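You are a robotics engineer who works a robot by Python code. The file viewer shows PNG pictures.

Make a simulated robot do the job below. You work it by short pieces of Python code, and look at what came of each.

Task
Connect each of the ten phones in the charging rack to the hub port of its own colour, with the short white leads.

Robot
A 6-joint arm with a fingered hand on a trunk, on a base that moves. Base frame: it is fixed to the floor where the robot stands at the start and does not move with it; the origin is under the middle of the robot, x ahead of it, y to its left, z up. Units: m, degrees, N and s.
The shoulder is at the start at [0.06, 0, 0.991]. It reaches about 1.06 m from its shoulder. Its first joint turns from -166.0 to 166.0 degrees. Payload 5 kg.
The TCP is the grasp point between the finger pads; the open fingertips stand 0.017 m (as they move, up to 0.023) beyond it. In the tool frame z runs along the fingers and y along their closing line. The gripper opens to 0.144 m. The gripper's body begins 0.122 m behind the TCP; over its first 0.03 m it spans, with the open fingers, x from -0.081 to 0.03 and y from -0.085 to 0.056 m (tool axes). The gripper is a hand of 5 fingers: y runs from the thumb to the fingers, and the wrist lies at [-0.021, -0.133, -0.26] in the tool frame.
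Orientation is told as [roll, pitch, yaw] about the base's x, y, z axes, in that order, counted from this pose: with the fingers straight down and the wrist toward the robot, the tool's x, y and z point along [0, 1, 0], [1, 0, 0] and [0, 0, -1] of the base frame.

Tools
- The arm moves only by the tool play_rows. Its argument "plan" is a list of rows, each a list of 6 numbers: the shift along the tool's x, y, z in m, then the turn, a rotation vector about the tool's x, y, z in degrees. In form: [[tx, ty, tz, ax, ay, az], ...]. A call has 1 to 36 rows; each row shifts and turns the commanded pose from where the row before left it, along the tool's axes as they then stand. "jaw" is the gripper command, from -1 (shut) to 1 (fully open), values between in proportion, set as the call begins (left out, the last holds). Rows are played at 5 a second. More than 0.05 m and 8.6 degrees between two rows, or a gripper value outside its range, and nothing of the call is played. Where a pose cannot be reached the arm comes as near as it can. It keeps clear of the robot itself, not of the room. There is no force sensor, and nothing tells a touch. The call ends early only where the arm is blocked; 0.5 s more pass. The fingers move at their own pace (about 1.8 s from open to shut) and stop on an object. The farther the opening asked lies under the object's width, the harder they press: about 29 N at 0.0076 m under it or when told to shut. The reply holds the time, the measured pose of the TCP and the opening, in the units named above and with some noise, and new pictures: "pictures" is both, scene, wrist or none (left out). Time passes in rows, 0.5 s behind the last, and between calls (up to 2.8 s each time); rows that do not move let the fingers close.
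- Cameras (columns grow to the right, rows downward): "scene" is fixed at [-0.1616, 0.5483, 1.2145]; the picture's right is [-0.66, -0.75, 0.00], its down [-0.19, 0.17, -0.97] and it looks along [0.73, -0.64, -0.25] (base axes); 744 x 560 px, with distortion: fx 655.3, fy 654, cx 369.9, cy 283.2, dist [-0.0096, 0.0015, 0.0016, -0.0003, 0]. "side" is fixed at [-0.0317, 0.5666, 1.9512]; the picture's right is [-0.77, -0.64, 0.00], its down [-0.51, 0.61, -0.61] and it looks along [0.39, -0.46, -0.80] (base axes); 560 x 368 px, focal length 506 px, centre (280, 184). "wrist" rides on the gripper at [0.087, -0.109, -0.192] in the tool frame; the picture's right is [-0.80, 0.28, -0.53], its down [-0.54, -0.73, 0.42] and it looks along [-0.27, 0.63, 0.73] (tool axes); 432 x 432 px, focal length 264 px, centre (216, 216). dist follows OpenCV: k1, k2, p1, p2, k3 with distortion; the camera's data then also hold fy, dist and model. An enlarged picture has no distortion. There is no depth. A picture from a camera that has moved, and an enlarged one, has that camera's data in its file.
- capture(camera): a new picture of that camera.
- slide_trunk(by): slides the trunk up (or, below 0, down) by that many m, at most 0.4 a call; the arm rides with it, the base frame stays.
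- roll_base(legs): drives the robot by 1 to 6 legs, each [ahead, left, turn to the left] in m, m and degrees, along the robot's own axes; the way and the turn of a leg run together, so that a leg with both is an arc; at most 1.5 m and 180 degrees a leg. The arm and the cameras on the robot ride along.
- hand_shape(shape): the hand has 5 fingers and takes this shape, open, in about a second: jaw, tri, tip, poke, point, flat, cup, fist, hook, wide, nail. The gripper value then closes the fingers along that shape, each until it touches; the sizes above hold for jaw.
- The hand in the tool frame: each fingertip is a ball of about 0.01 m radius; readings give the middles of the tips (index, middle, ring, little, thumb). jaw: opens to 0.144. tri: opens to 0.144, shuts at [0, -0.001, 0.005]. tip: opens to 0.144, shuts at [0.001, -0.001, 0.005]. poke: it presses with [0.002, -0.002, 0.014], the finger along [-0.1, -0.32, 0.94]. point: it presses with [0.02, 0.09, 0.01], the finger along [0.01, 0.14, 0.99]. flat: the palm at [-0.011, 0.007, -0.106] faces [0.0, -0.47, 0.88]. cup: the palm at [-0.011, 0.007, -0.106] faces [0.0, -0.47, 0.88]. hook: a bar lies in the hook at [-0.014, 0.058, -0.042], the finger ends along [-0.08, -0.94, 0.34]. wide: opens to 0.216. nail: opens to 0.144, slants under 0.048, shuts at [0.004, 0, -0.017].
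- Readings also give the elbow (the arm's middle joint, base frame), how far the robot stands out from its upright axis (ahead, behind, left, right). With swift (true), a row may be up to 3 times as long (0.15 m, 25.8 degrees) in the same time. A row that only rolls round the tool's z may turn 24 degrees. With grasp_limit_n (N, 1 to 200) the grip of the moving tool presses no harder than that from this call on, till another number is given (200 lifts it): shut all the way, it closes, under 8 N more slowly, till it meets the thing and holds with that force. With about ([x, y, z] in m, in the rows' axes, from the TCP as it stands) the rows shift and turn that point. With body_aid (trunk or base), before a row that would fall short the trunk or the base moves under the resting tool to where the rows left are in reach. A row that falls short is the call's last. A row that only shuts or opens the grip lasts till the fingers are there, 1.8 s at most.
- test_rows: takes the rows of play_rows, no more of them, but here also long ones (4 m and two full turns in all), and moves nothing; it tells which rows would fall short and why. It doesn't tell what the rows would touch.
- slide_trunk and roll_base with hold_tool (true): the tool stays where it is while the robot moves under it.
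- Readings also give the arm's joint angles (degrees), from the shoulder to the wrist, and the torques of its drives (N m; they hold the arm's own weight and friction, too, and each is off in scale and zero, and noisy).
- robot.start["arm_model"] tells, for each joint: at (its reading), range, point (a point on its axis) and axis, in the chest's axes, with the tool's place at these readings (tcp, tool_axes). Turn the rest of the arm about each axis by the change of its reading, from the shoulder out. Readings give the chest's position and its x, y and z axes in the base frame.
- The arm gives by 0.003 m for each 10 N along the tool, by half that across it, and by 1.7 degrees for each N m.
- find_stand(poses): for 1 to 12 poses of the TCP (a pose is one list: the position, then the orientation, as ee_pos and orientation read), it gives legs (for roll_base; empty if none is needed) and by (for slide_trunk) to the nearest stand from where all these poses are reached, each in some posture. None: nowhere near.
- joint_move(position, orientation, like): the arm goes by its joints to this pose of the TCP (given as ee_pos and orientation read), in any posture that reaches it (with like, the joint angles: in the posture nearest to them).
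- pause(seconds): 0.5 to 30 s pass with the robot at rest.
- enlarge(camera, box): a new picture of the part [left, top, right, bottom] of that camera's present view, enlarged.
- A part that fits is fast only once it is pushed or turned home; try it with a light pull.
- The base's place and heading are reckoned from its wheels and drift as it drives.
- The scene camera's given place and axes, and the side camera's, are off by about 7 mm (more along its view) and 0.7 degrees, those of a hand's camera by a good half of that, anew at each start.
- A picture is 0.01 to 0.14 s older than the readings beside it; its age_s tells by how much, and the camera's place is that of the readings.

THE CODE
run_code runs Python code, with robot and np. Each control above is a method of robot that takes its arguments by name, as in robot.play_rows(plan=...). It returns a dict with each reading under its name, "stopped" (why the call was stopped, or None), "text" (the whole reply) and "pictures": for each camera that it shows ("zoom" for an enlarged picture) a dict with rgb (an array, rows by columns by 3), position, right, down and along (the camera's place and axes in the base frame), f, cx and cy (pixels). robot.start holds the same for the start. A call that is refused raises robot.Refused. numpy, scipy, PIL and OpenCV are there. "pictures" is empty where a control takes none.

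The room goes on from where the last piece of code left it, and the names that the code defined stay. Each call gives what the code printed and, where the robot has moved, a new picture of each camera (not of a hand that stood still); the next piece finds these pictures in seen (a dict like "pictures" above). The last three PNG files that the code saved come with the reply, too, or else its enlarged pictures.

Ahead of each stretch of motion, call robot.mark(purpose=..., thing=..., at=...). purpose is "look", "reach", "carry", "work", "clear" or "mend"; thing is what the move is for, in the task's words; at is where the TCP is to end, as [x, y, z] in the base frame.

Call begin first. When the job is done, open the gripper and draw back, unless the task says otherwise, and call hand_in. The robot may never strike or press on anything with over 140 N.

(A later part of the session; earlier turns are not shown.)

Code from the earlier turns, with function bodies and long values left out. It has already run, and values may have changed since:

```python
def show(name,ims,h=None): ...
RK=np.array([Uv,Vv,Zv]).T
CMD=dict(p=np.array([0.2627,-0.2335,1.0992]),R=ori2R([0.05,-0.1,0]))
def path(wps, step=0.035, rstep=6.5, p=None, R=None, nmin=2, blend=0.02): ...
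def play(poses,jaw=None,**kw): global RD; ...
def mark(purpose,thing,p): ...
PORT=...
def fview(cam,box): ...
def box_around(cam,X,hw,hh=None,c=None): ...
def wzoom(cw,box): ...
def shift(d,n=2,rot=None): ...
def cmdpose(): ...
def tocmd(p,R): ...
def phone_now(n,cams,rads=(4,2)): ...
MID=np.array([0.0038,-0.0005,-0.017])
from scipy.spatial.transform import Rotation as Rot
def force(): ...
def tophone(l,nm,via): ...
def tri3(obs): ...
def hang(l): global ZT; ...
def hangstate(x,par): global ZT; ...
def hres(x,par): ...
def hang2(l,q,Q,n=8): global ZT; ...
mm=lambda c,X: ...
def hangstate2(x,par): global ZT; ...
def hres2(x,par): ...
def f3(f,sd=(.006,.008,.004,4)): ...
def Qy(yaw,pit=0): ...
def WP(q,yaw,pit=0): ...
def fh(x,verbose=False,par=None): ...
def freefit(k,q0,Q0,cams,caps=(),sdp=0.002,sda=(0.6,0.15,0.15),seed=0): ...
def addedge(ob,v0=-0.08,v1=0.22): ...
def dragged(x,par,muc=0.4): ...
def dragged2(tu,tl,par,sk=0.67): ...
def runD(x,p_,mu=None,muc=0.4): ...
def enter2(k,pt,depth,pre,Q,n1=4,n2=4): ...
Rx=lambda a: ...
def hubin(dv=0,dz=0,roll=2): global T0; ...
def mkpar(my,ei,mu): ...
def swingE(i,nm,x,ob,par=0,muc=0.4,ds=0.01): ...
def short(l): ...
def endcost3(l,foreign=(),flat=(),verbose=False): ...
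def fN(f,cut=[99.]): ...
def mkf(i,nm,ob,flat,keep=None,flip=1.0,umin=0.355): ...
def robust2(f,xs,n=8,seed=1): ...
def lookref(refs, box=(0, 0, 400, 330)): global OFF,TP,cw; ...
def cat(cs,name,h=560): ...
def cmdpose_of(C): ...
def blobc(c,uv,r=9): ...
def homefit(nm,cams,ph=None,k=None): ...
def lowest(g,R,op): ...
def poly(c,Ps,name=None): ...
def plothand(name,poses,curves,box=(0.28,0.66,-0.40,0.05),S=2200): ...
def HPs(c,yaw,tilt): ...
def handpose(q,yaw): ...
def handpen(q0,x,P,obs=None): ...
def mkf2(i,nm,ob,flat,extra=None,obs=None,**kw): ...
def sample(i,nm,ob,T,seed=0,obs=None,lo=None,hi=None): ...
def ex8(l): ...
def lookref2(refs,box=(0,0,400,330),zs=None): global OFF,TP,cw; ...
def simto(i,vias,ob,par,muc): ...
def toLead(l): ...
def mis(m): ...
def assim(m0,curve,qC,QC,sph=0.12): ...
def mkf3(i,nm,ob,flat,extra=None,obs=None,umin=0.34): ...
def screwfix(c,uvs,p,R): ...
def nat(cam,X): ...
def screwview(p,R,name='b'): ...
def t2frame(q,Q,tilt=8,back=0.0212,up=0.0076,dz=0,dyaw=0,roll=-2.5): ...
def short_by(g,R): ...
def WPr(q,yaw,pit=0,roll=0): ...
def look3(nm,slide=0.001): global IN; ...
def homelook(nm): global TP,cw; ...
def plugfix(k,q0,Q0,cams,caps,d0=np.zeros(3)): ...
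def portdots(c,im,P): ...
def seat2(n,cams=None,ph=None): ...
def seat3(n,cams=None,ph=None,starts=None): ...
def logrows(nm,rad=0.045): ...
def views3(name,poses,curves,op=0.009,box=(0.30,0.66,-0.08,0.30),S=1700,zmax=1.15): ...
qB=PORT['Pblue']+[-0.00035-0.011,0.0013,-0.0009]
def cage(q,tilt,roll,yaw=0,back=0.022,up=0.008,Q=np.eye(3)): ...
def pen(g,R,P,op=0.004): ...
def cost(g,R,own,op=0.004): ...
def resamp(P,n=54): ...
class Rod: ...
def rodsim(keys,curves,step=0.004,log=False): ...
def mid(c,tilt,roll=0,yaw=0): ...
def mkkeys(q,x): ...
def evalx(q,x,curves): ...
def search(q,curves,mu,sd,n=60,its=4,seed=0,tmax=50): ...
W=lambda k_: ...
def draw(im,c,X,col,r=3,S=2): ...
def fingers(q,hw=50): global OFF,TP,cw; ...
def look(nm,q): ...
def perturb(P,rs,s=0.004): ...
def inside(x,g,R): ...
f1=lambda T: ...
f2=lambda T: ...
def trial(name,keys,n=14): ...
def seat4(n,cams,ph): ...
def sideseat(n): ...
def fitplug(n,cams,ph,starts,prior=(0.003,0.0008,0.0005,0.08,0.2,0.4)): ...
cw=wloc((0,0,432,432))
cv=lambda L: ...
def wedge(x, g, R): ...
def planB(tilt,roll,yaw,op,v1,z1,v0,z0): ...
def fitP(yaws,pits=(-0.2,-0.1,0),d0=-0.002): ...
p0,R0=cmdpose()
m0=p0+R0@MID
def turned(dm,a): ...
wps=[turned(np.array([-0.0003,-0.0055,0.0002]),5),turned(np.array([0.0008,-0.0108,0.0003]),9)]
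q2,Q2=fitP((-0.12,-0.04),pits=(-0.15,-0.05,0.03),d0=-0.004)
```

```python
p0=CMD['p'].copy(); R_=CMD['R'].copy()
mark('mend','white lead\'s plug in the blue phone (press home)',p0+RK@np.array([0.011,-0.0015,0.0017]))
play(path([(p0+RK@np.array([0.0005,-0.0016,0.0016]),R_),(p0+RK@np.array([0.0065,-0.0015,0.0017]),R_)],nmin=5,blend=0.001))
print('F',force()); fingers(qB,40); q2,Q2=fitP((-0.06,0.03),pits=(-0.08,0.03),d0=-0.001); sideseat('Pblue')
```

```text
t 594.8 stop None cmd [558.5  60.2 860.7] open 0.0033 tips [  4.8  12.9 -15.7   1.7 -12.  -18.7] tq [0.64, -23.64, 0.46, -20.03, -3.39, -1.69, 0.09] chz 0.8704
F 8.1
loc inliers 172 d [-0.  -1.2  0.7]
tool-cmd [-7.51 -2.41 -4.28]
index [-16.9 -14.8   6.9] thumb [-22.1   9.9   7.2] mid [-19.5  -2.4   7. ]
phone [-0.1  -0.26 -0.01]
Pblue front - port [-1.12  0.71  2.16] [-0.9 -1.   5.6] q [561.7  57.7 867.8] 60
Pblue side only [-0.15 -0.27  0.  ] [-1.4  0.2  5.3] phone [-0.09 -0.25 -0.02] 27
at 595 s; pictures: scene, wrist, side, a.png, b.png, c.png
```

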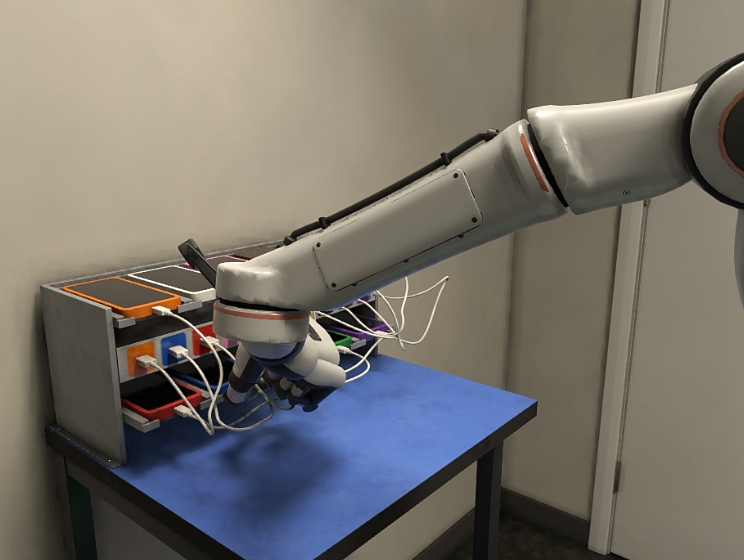

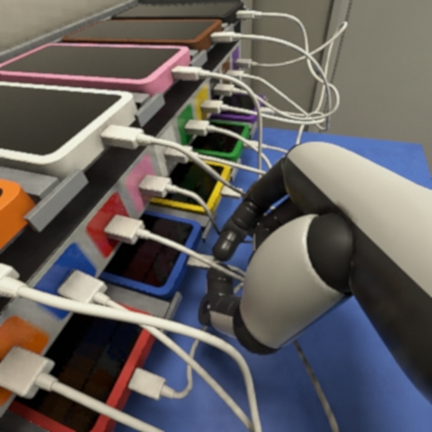

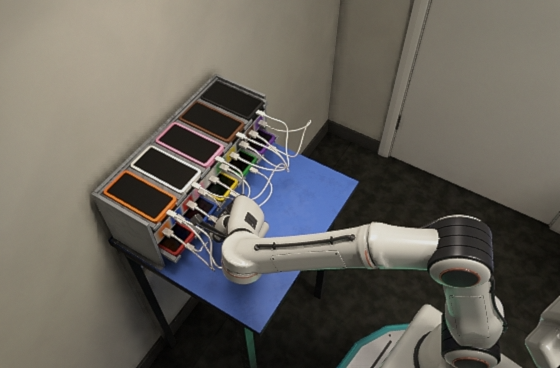

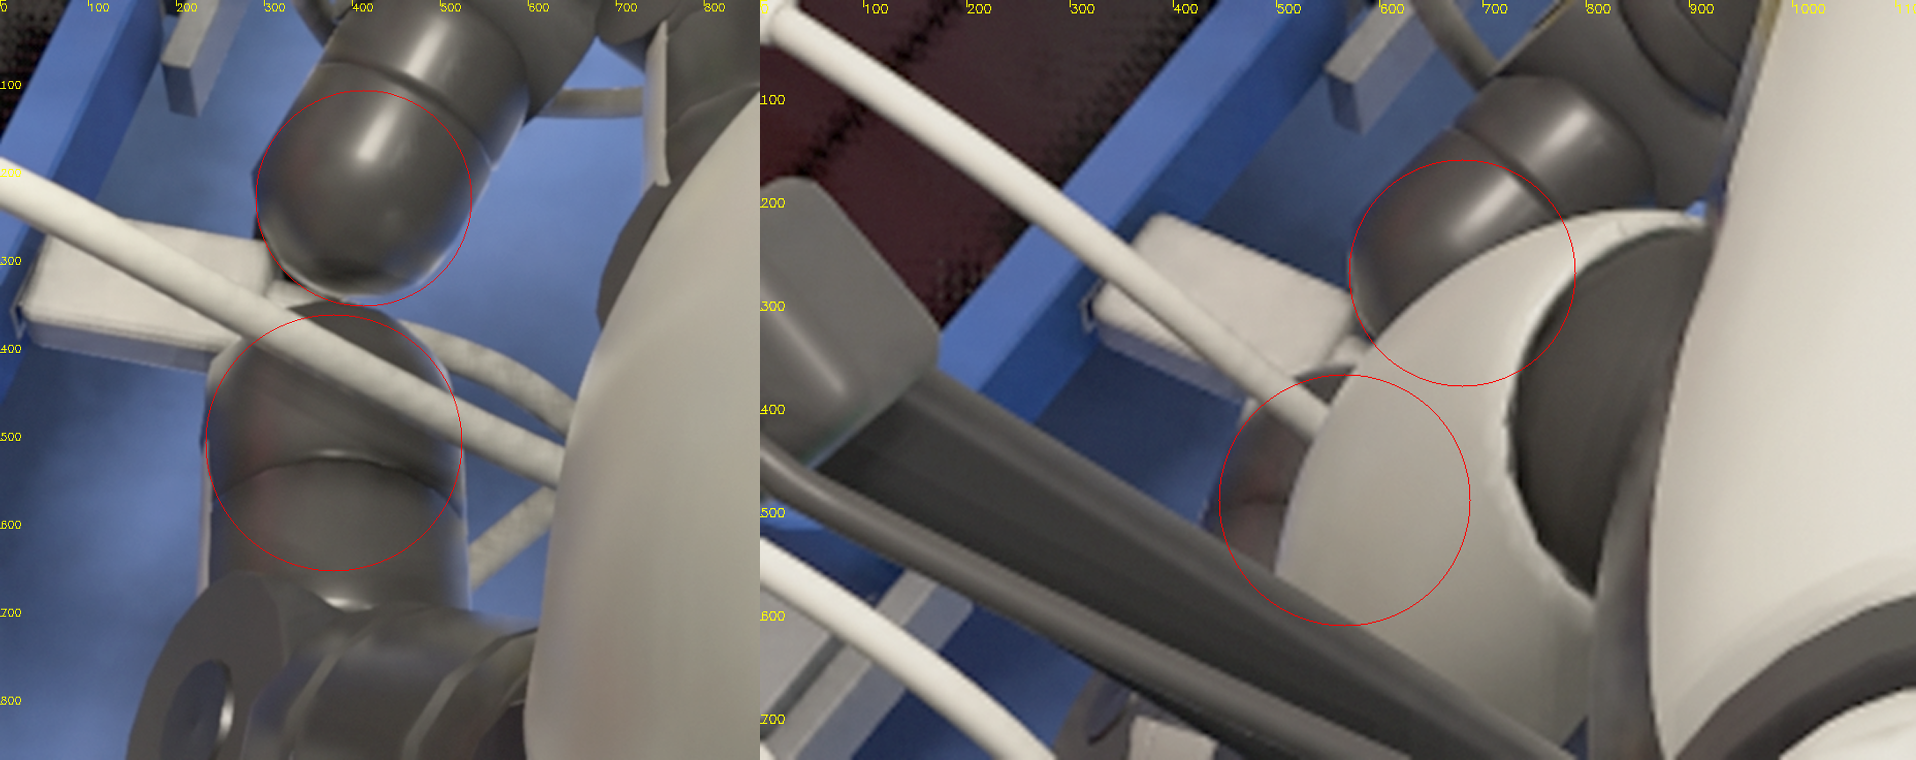

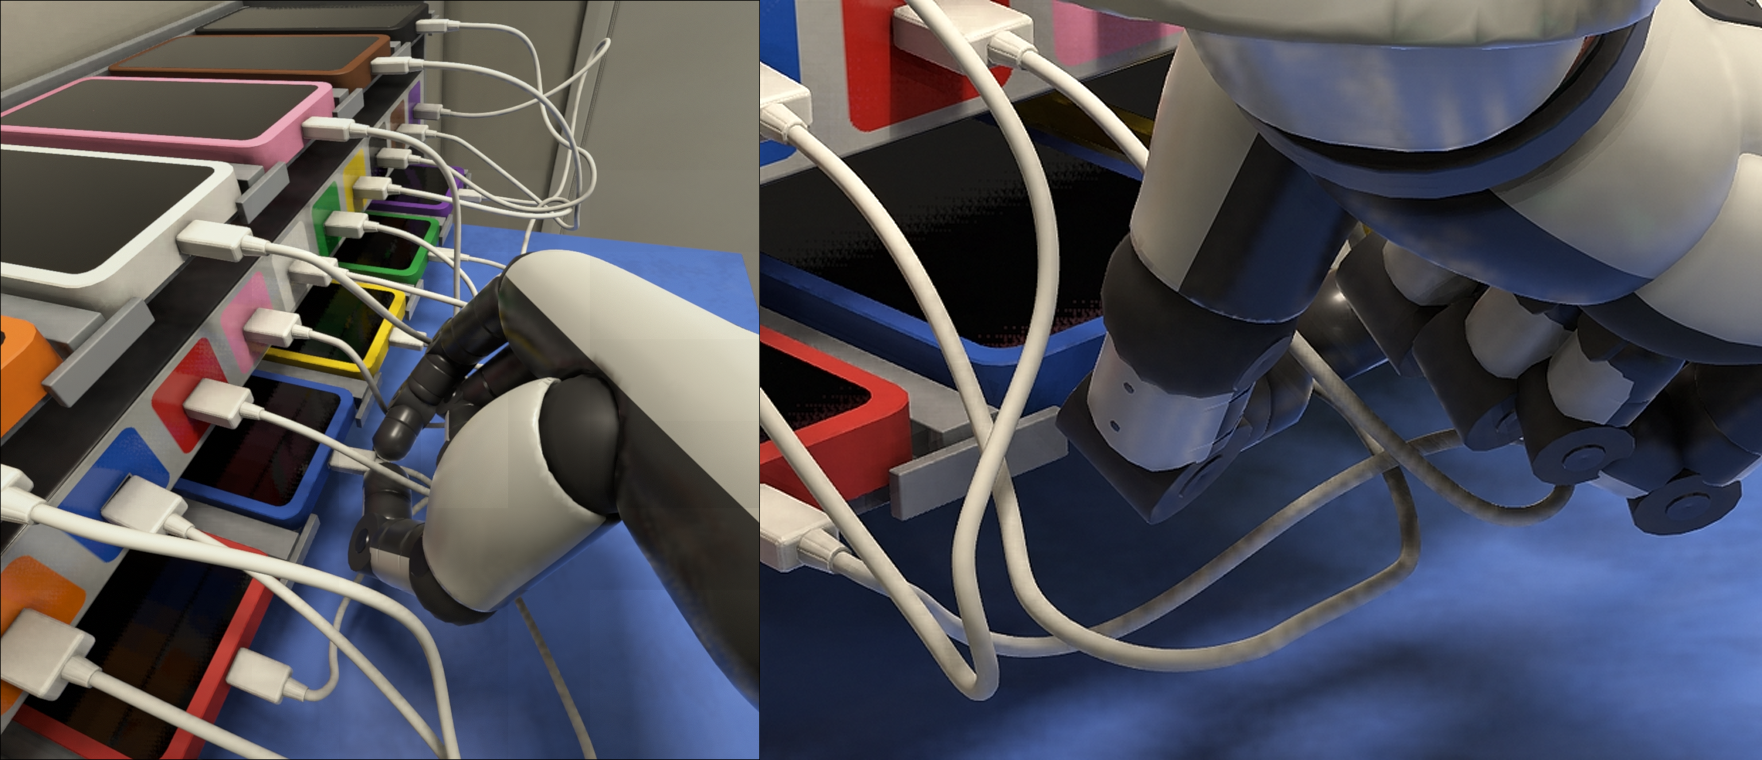

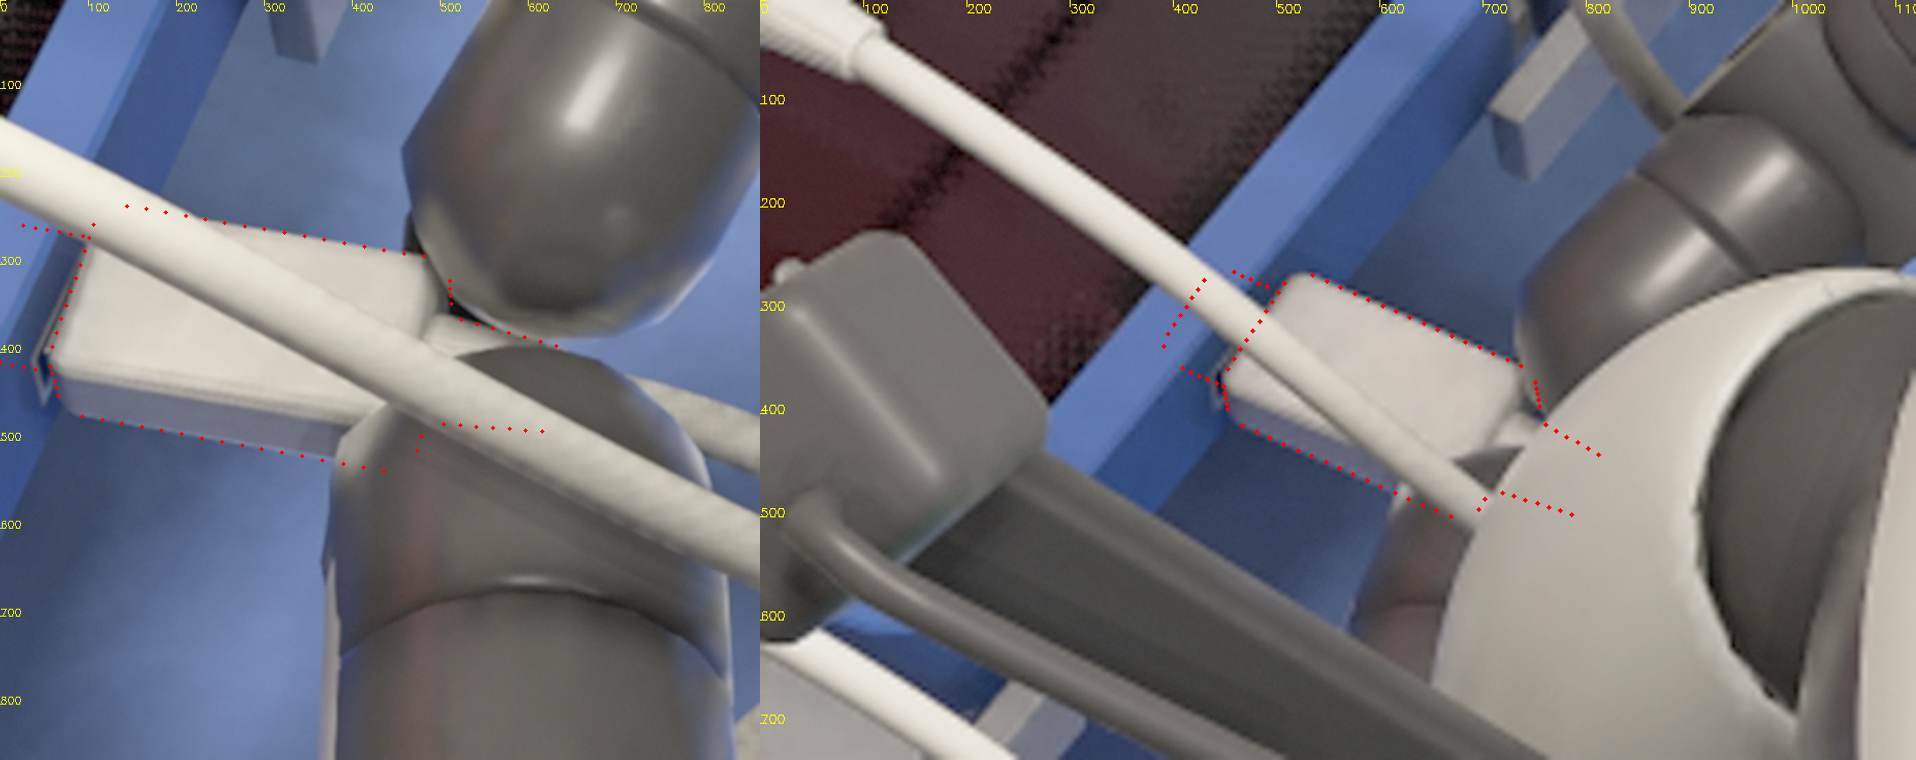

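```python
p0=CMD['p'].copy(); R_=CMD['R'].copy()
play(path([(p0+RK@np.array([0.0015,0.0026,-0.0004]),R_),(p0+RK@np.array([0.0045,0.0032,-0.0005]),R_)],nmin=4,blend=0.001))
print('F',force()); fingers(qB,40); q2,Q2=fitP((-0.04,0.04),pits=(-0.06,0.03),d0=-0.0005); sideseat('Pblue')
```

```text
t 595.9 stop None cmd [563.   63.5 860.2] open 0.0041 tips [  4.8  12.9 -15.7   1.7 -12.  -18.7] tq [0.97, -23.2, 0.02, -23.01, -4.25, -3.28, 0.16] chz 0.8705
F 17.3
loc inliers 192 d [ 0.7 -0.2  0.7]
tool-cmd [-9.66 -3.32 -3.31]
index [-14.6 -12.5   7.3] thumb [-19.8  12.2   7.7] mid [-17.2  -0.1   7.5]
phone [-0.09 -0.01  0.04]
Pblue front - port [-0.38  1.31  2.52] [-1.6 -0.6  0.8] q [562.4  59.5 868.2] 59
Pblue side only [0.9  0.11 0.  ] [-0.9 -2.2  1.3] phone [-0.09 -0.01  0.05] 27
at 596 s; pictures: scene, wrist, side, a.png, b.png, c.png
```

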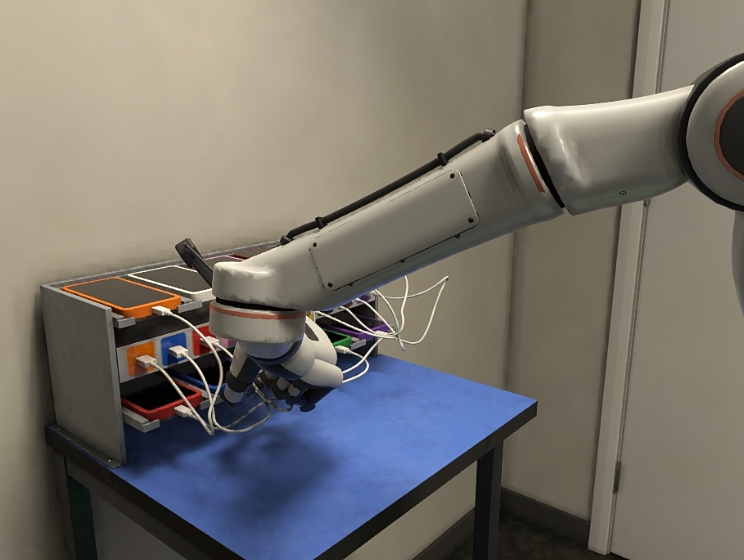

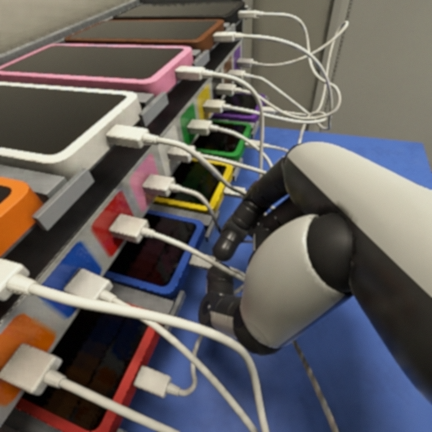

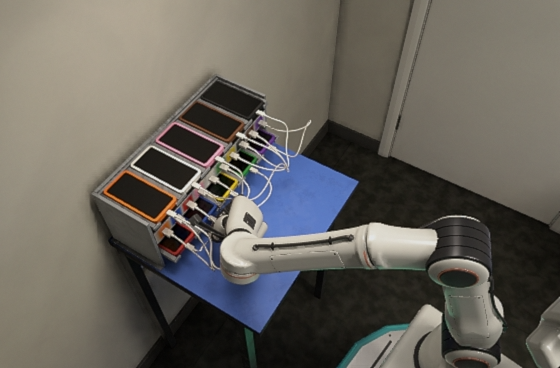

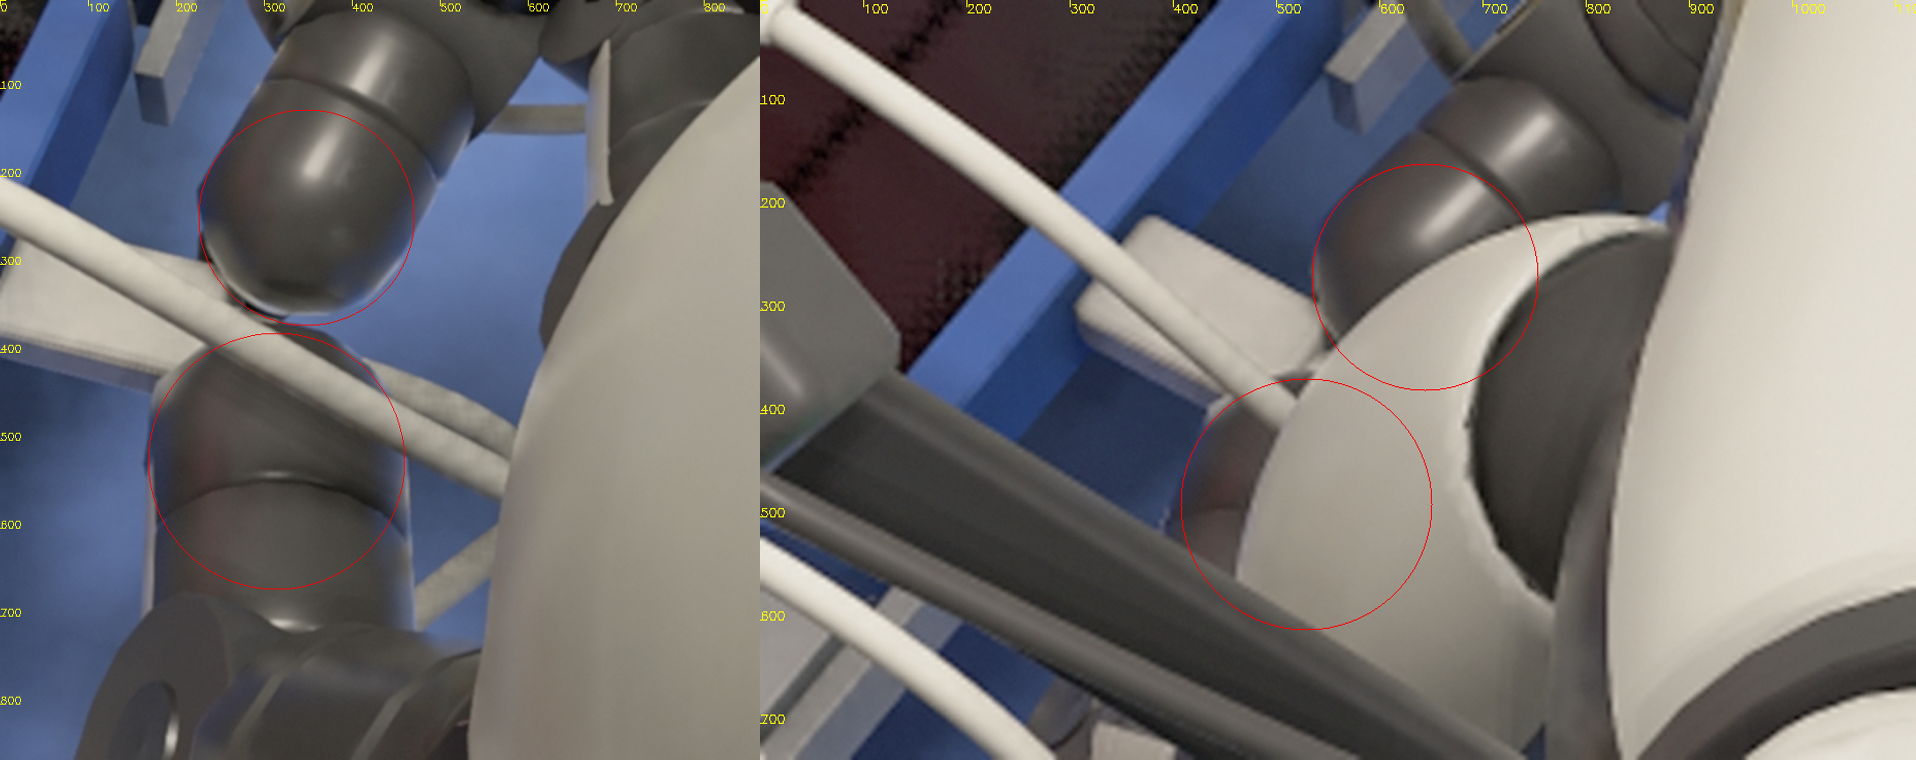

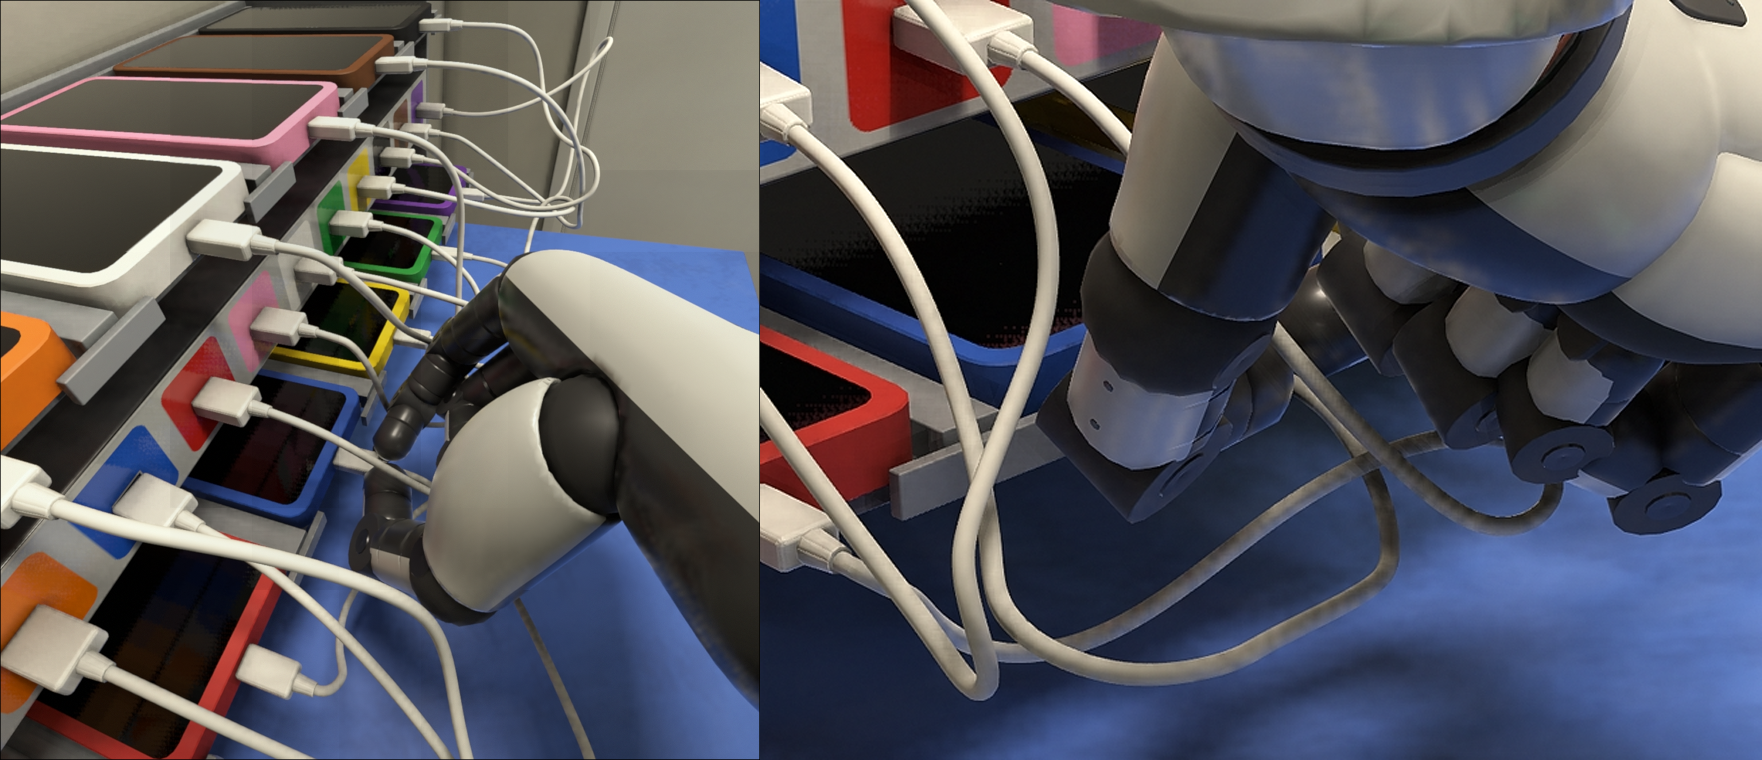

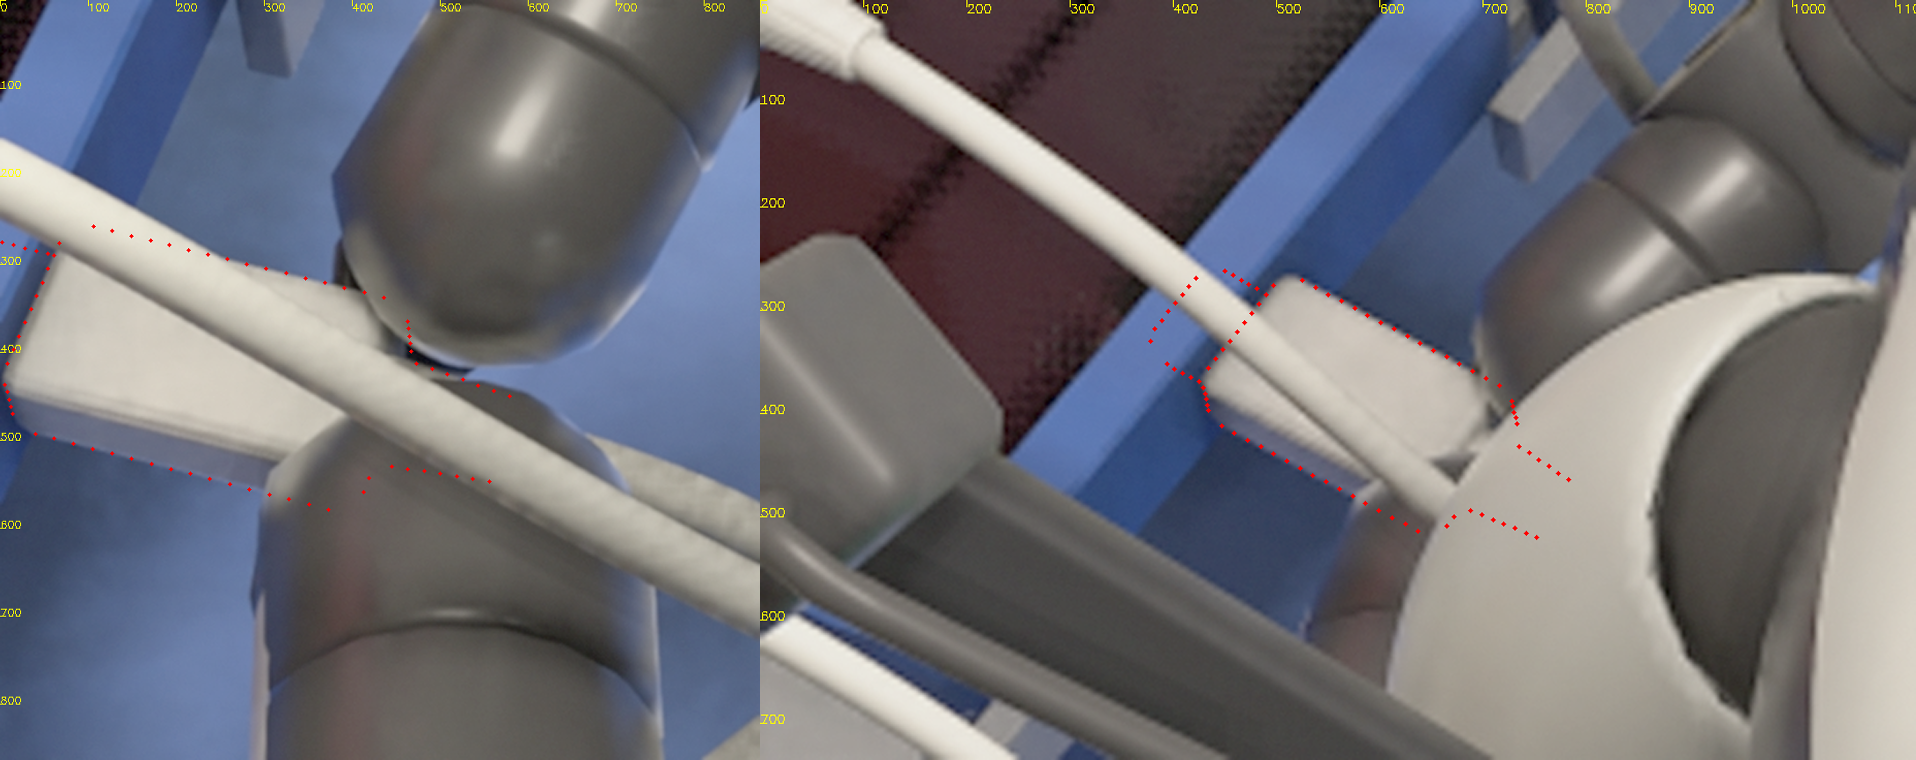

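```python
d=[-0.0098,-0.0014,-0.0008]
mark('work','white lead\'s plug in the blue phone (light pull check)',CMD['p']+RK@np.array(d))
play(shift(d,4))
print('F',force()); fingers(qB,40); q2,Q2=fitP((-0.04,0.04),pits=(-0.06,0.03),d0=-0.0005); sideseat('Pblue')
```

```text
t 597.3 stop None cmd [553.1  62.  859.4] open 0.0025 tips [  5.2  12.4 -15.4   2.4 -12.7 -17.9] tq [1.02, -23.14, 0.07, -17.13, -2.52, -0.18, -0.12] chz 0.8711
F -0.9
loc inliers 166 d [ 1.  -0.1 -0.1]
tool-cmd [-4.3  -1.21 -3.26]
index [-18.5 -11.3   6.6] thumb [-23.3  13.6   6.7] mid [-20.9   1.2   6.7]
phone [-0.28  0.76 -0.25]
Pblue front - port [0.07 0.19 0.35] [-2.3  1.8 -1.6] q [562.7  59.6 866.5] 58
Pblue side only [0.43 0.04 0.  ] [ 0.8 -1.9  0.1] phone [-0.28  0.76 -0.24] 30
at 598 s; pictures: scene, wrist, side, a.png, b.png, c.png
```

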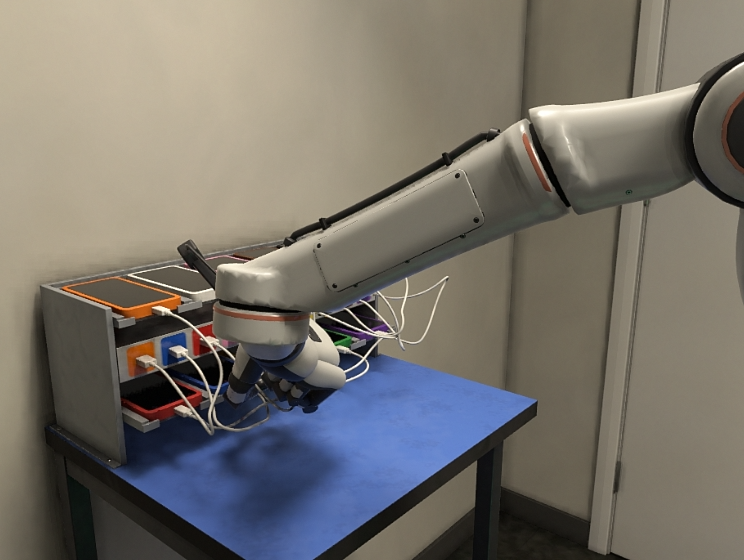

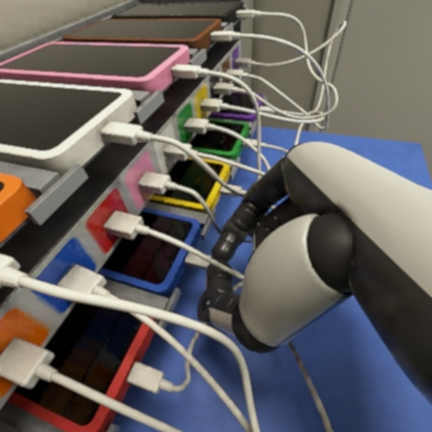

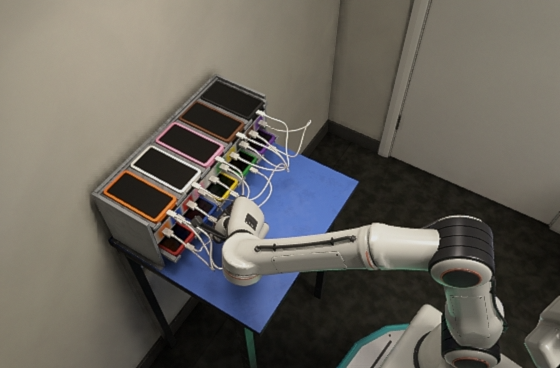

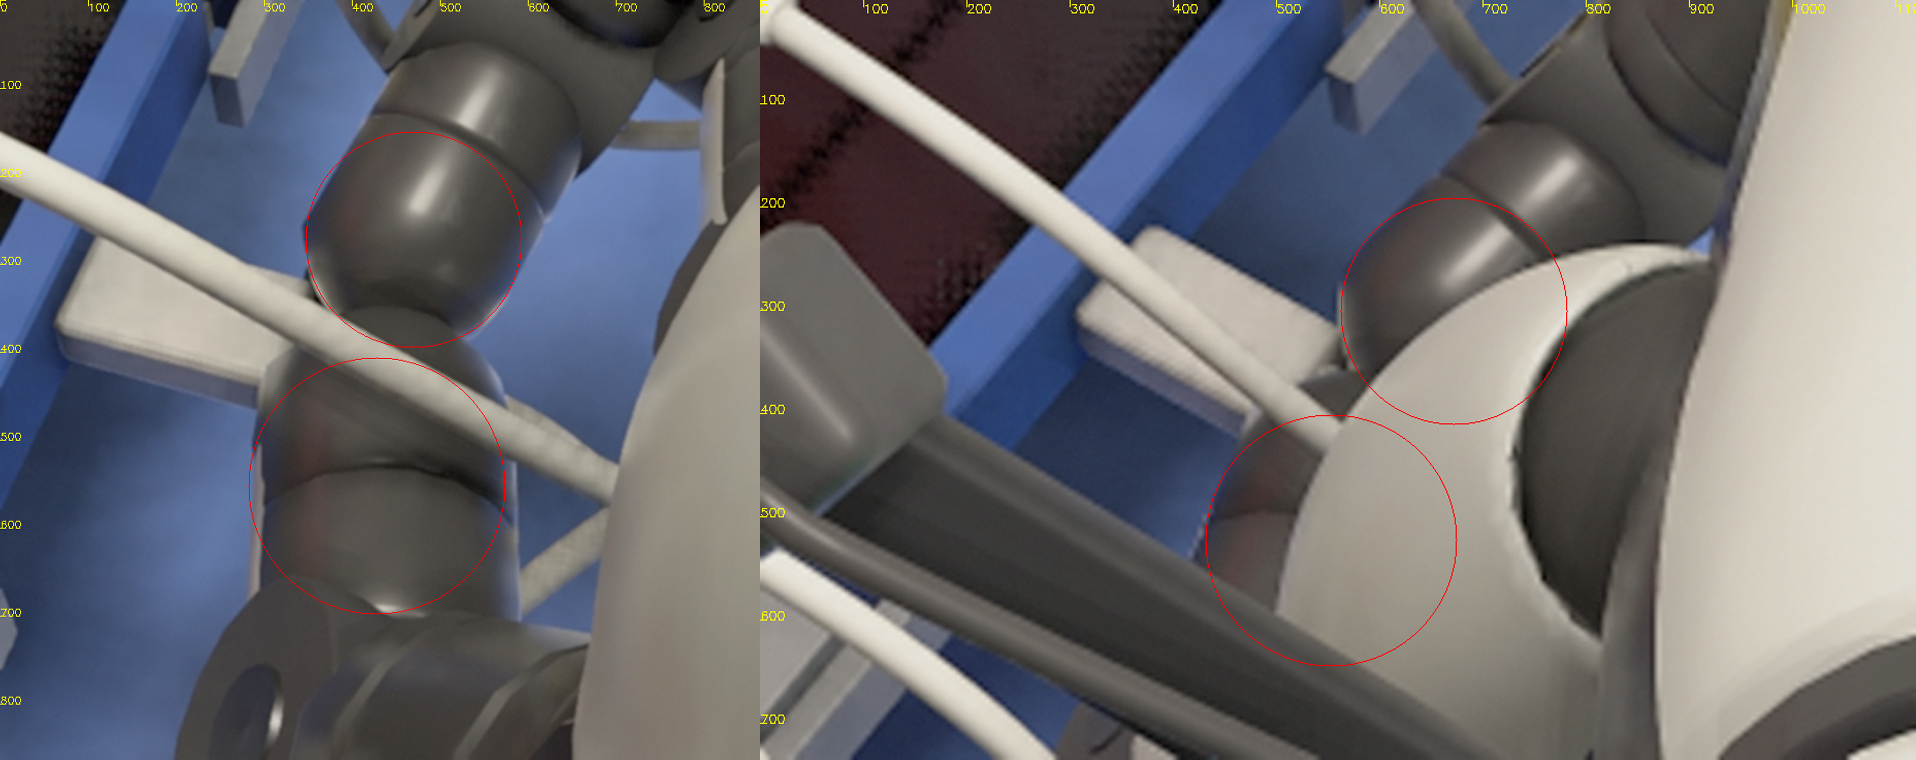

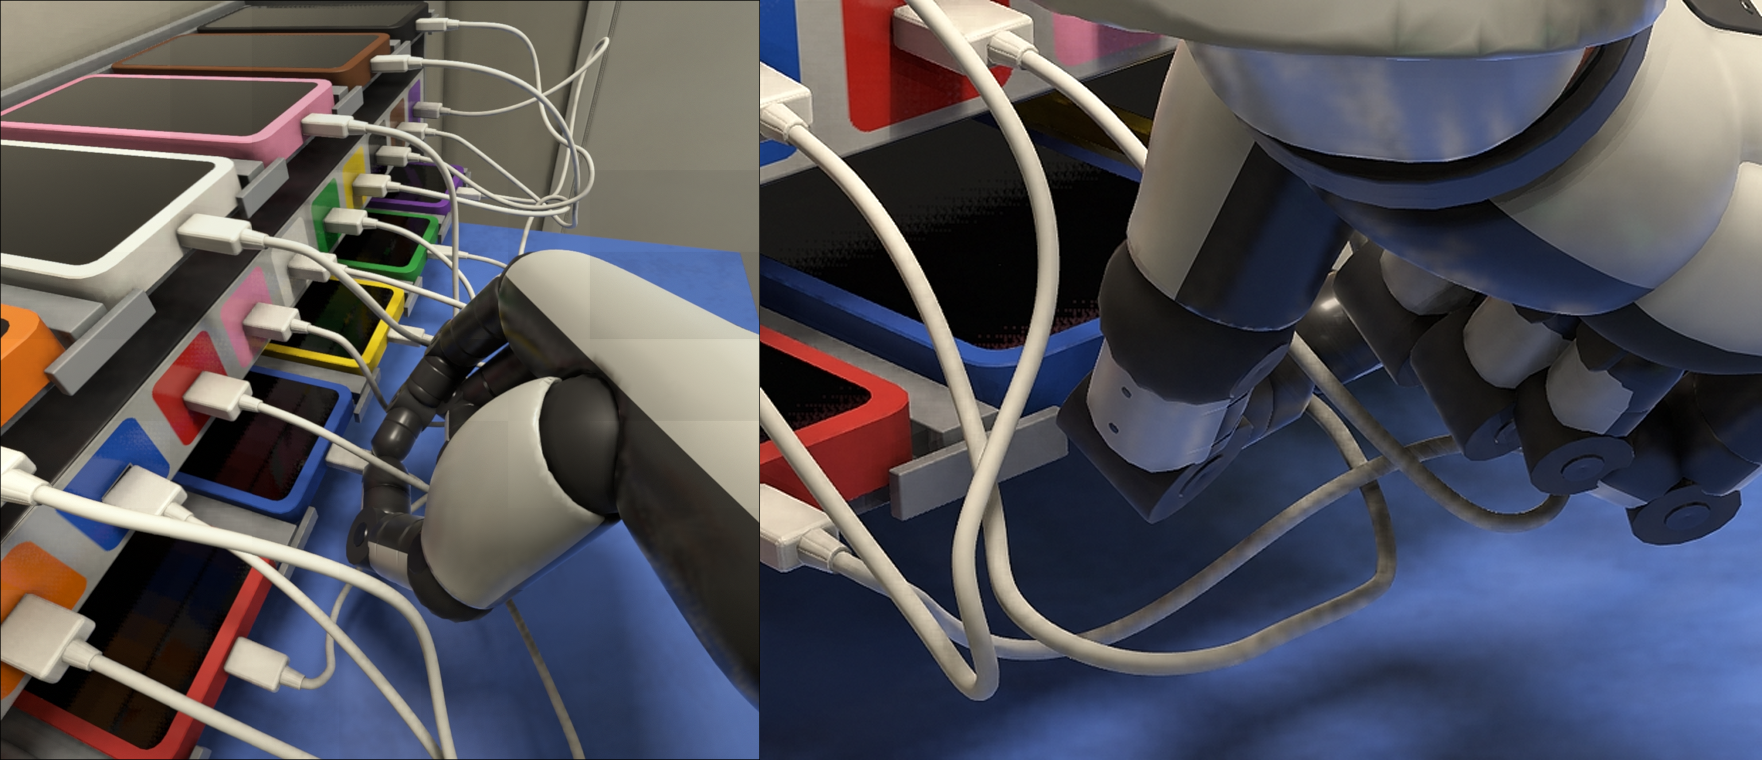

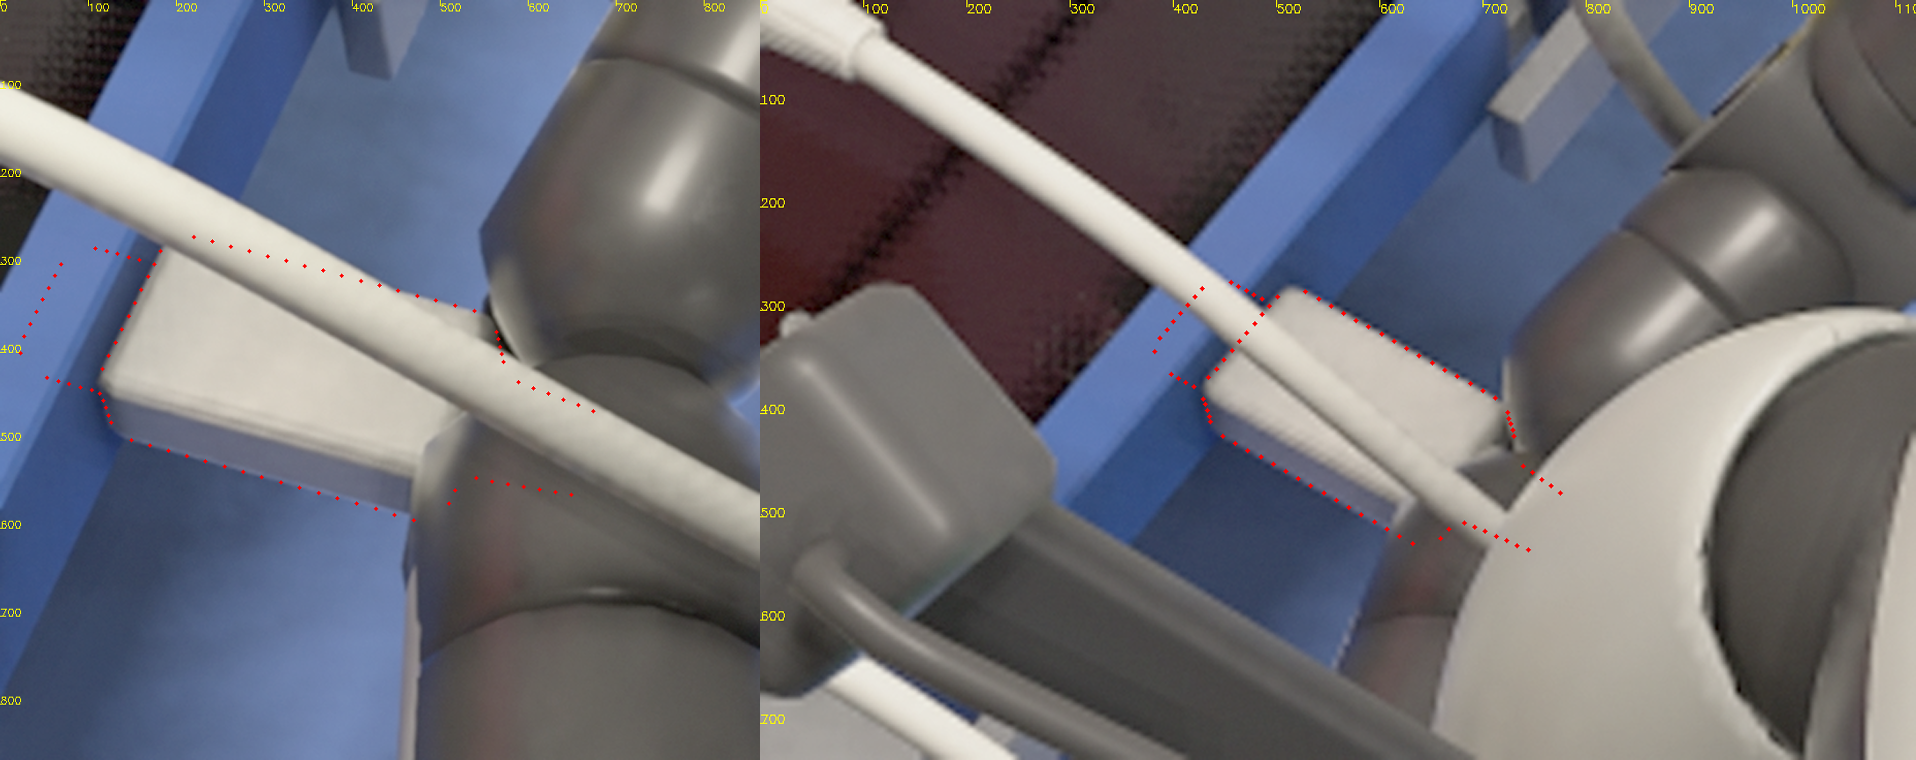

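```python
d=[-0.0026,-0.0007,-0.0003]
play(shift(d,2))
print('F',force()); fingers(qB,40); q2,Q2=fitP((-0.04,0.04),pits=(-0.06,0.03),d0=-0.0005); sideseat('Pblue')
```

```text
t 599.1 stop None cmd [550.5  61.3 859.1] open 0.0013 tips [  5.5  10.5 -16.8   2.5  -8.1 -19.8] tq [1.26, -22.96, 0.69, -17.24, -2.52, 0.02, -0.08] chz 0.8711
F -1.3
loc inliers 174 d [-0.1  0.4  1.5]
tool-cmd [-3.9  -1.27 -2.74]
index [-21.4 -10.2   8.1] thumb [-26.4   8.2   8.5] mid [-23.9  -1.    8.3]
phone [-1.21  0.52 -0.06]
Pblue front - port [-1.16  1.56  3.2 ] [ 3.2 -3.4  2.2] q [560.6  60.  868.4] 59
Pblue side only [0.13 0.09 0.  ] [-3.3  3.2 -0.8] phone [-1.22  0.51 -0.05] 32
at 599 s; pictures: scene, wrist, side, a.png, b.png, c.png
```

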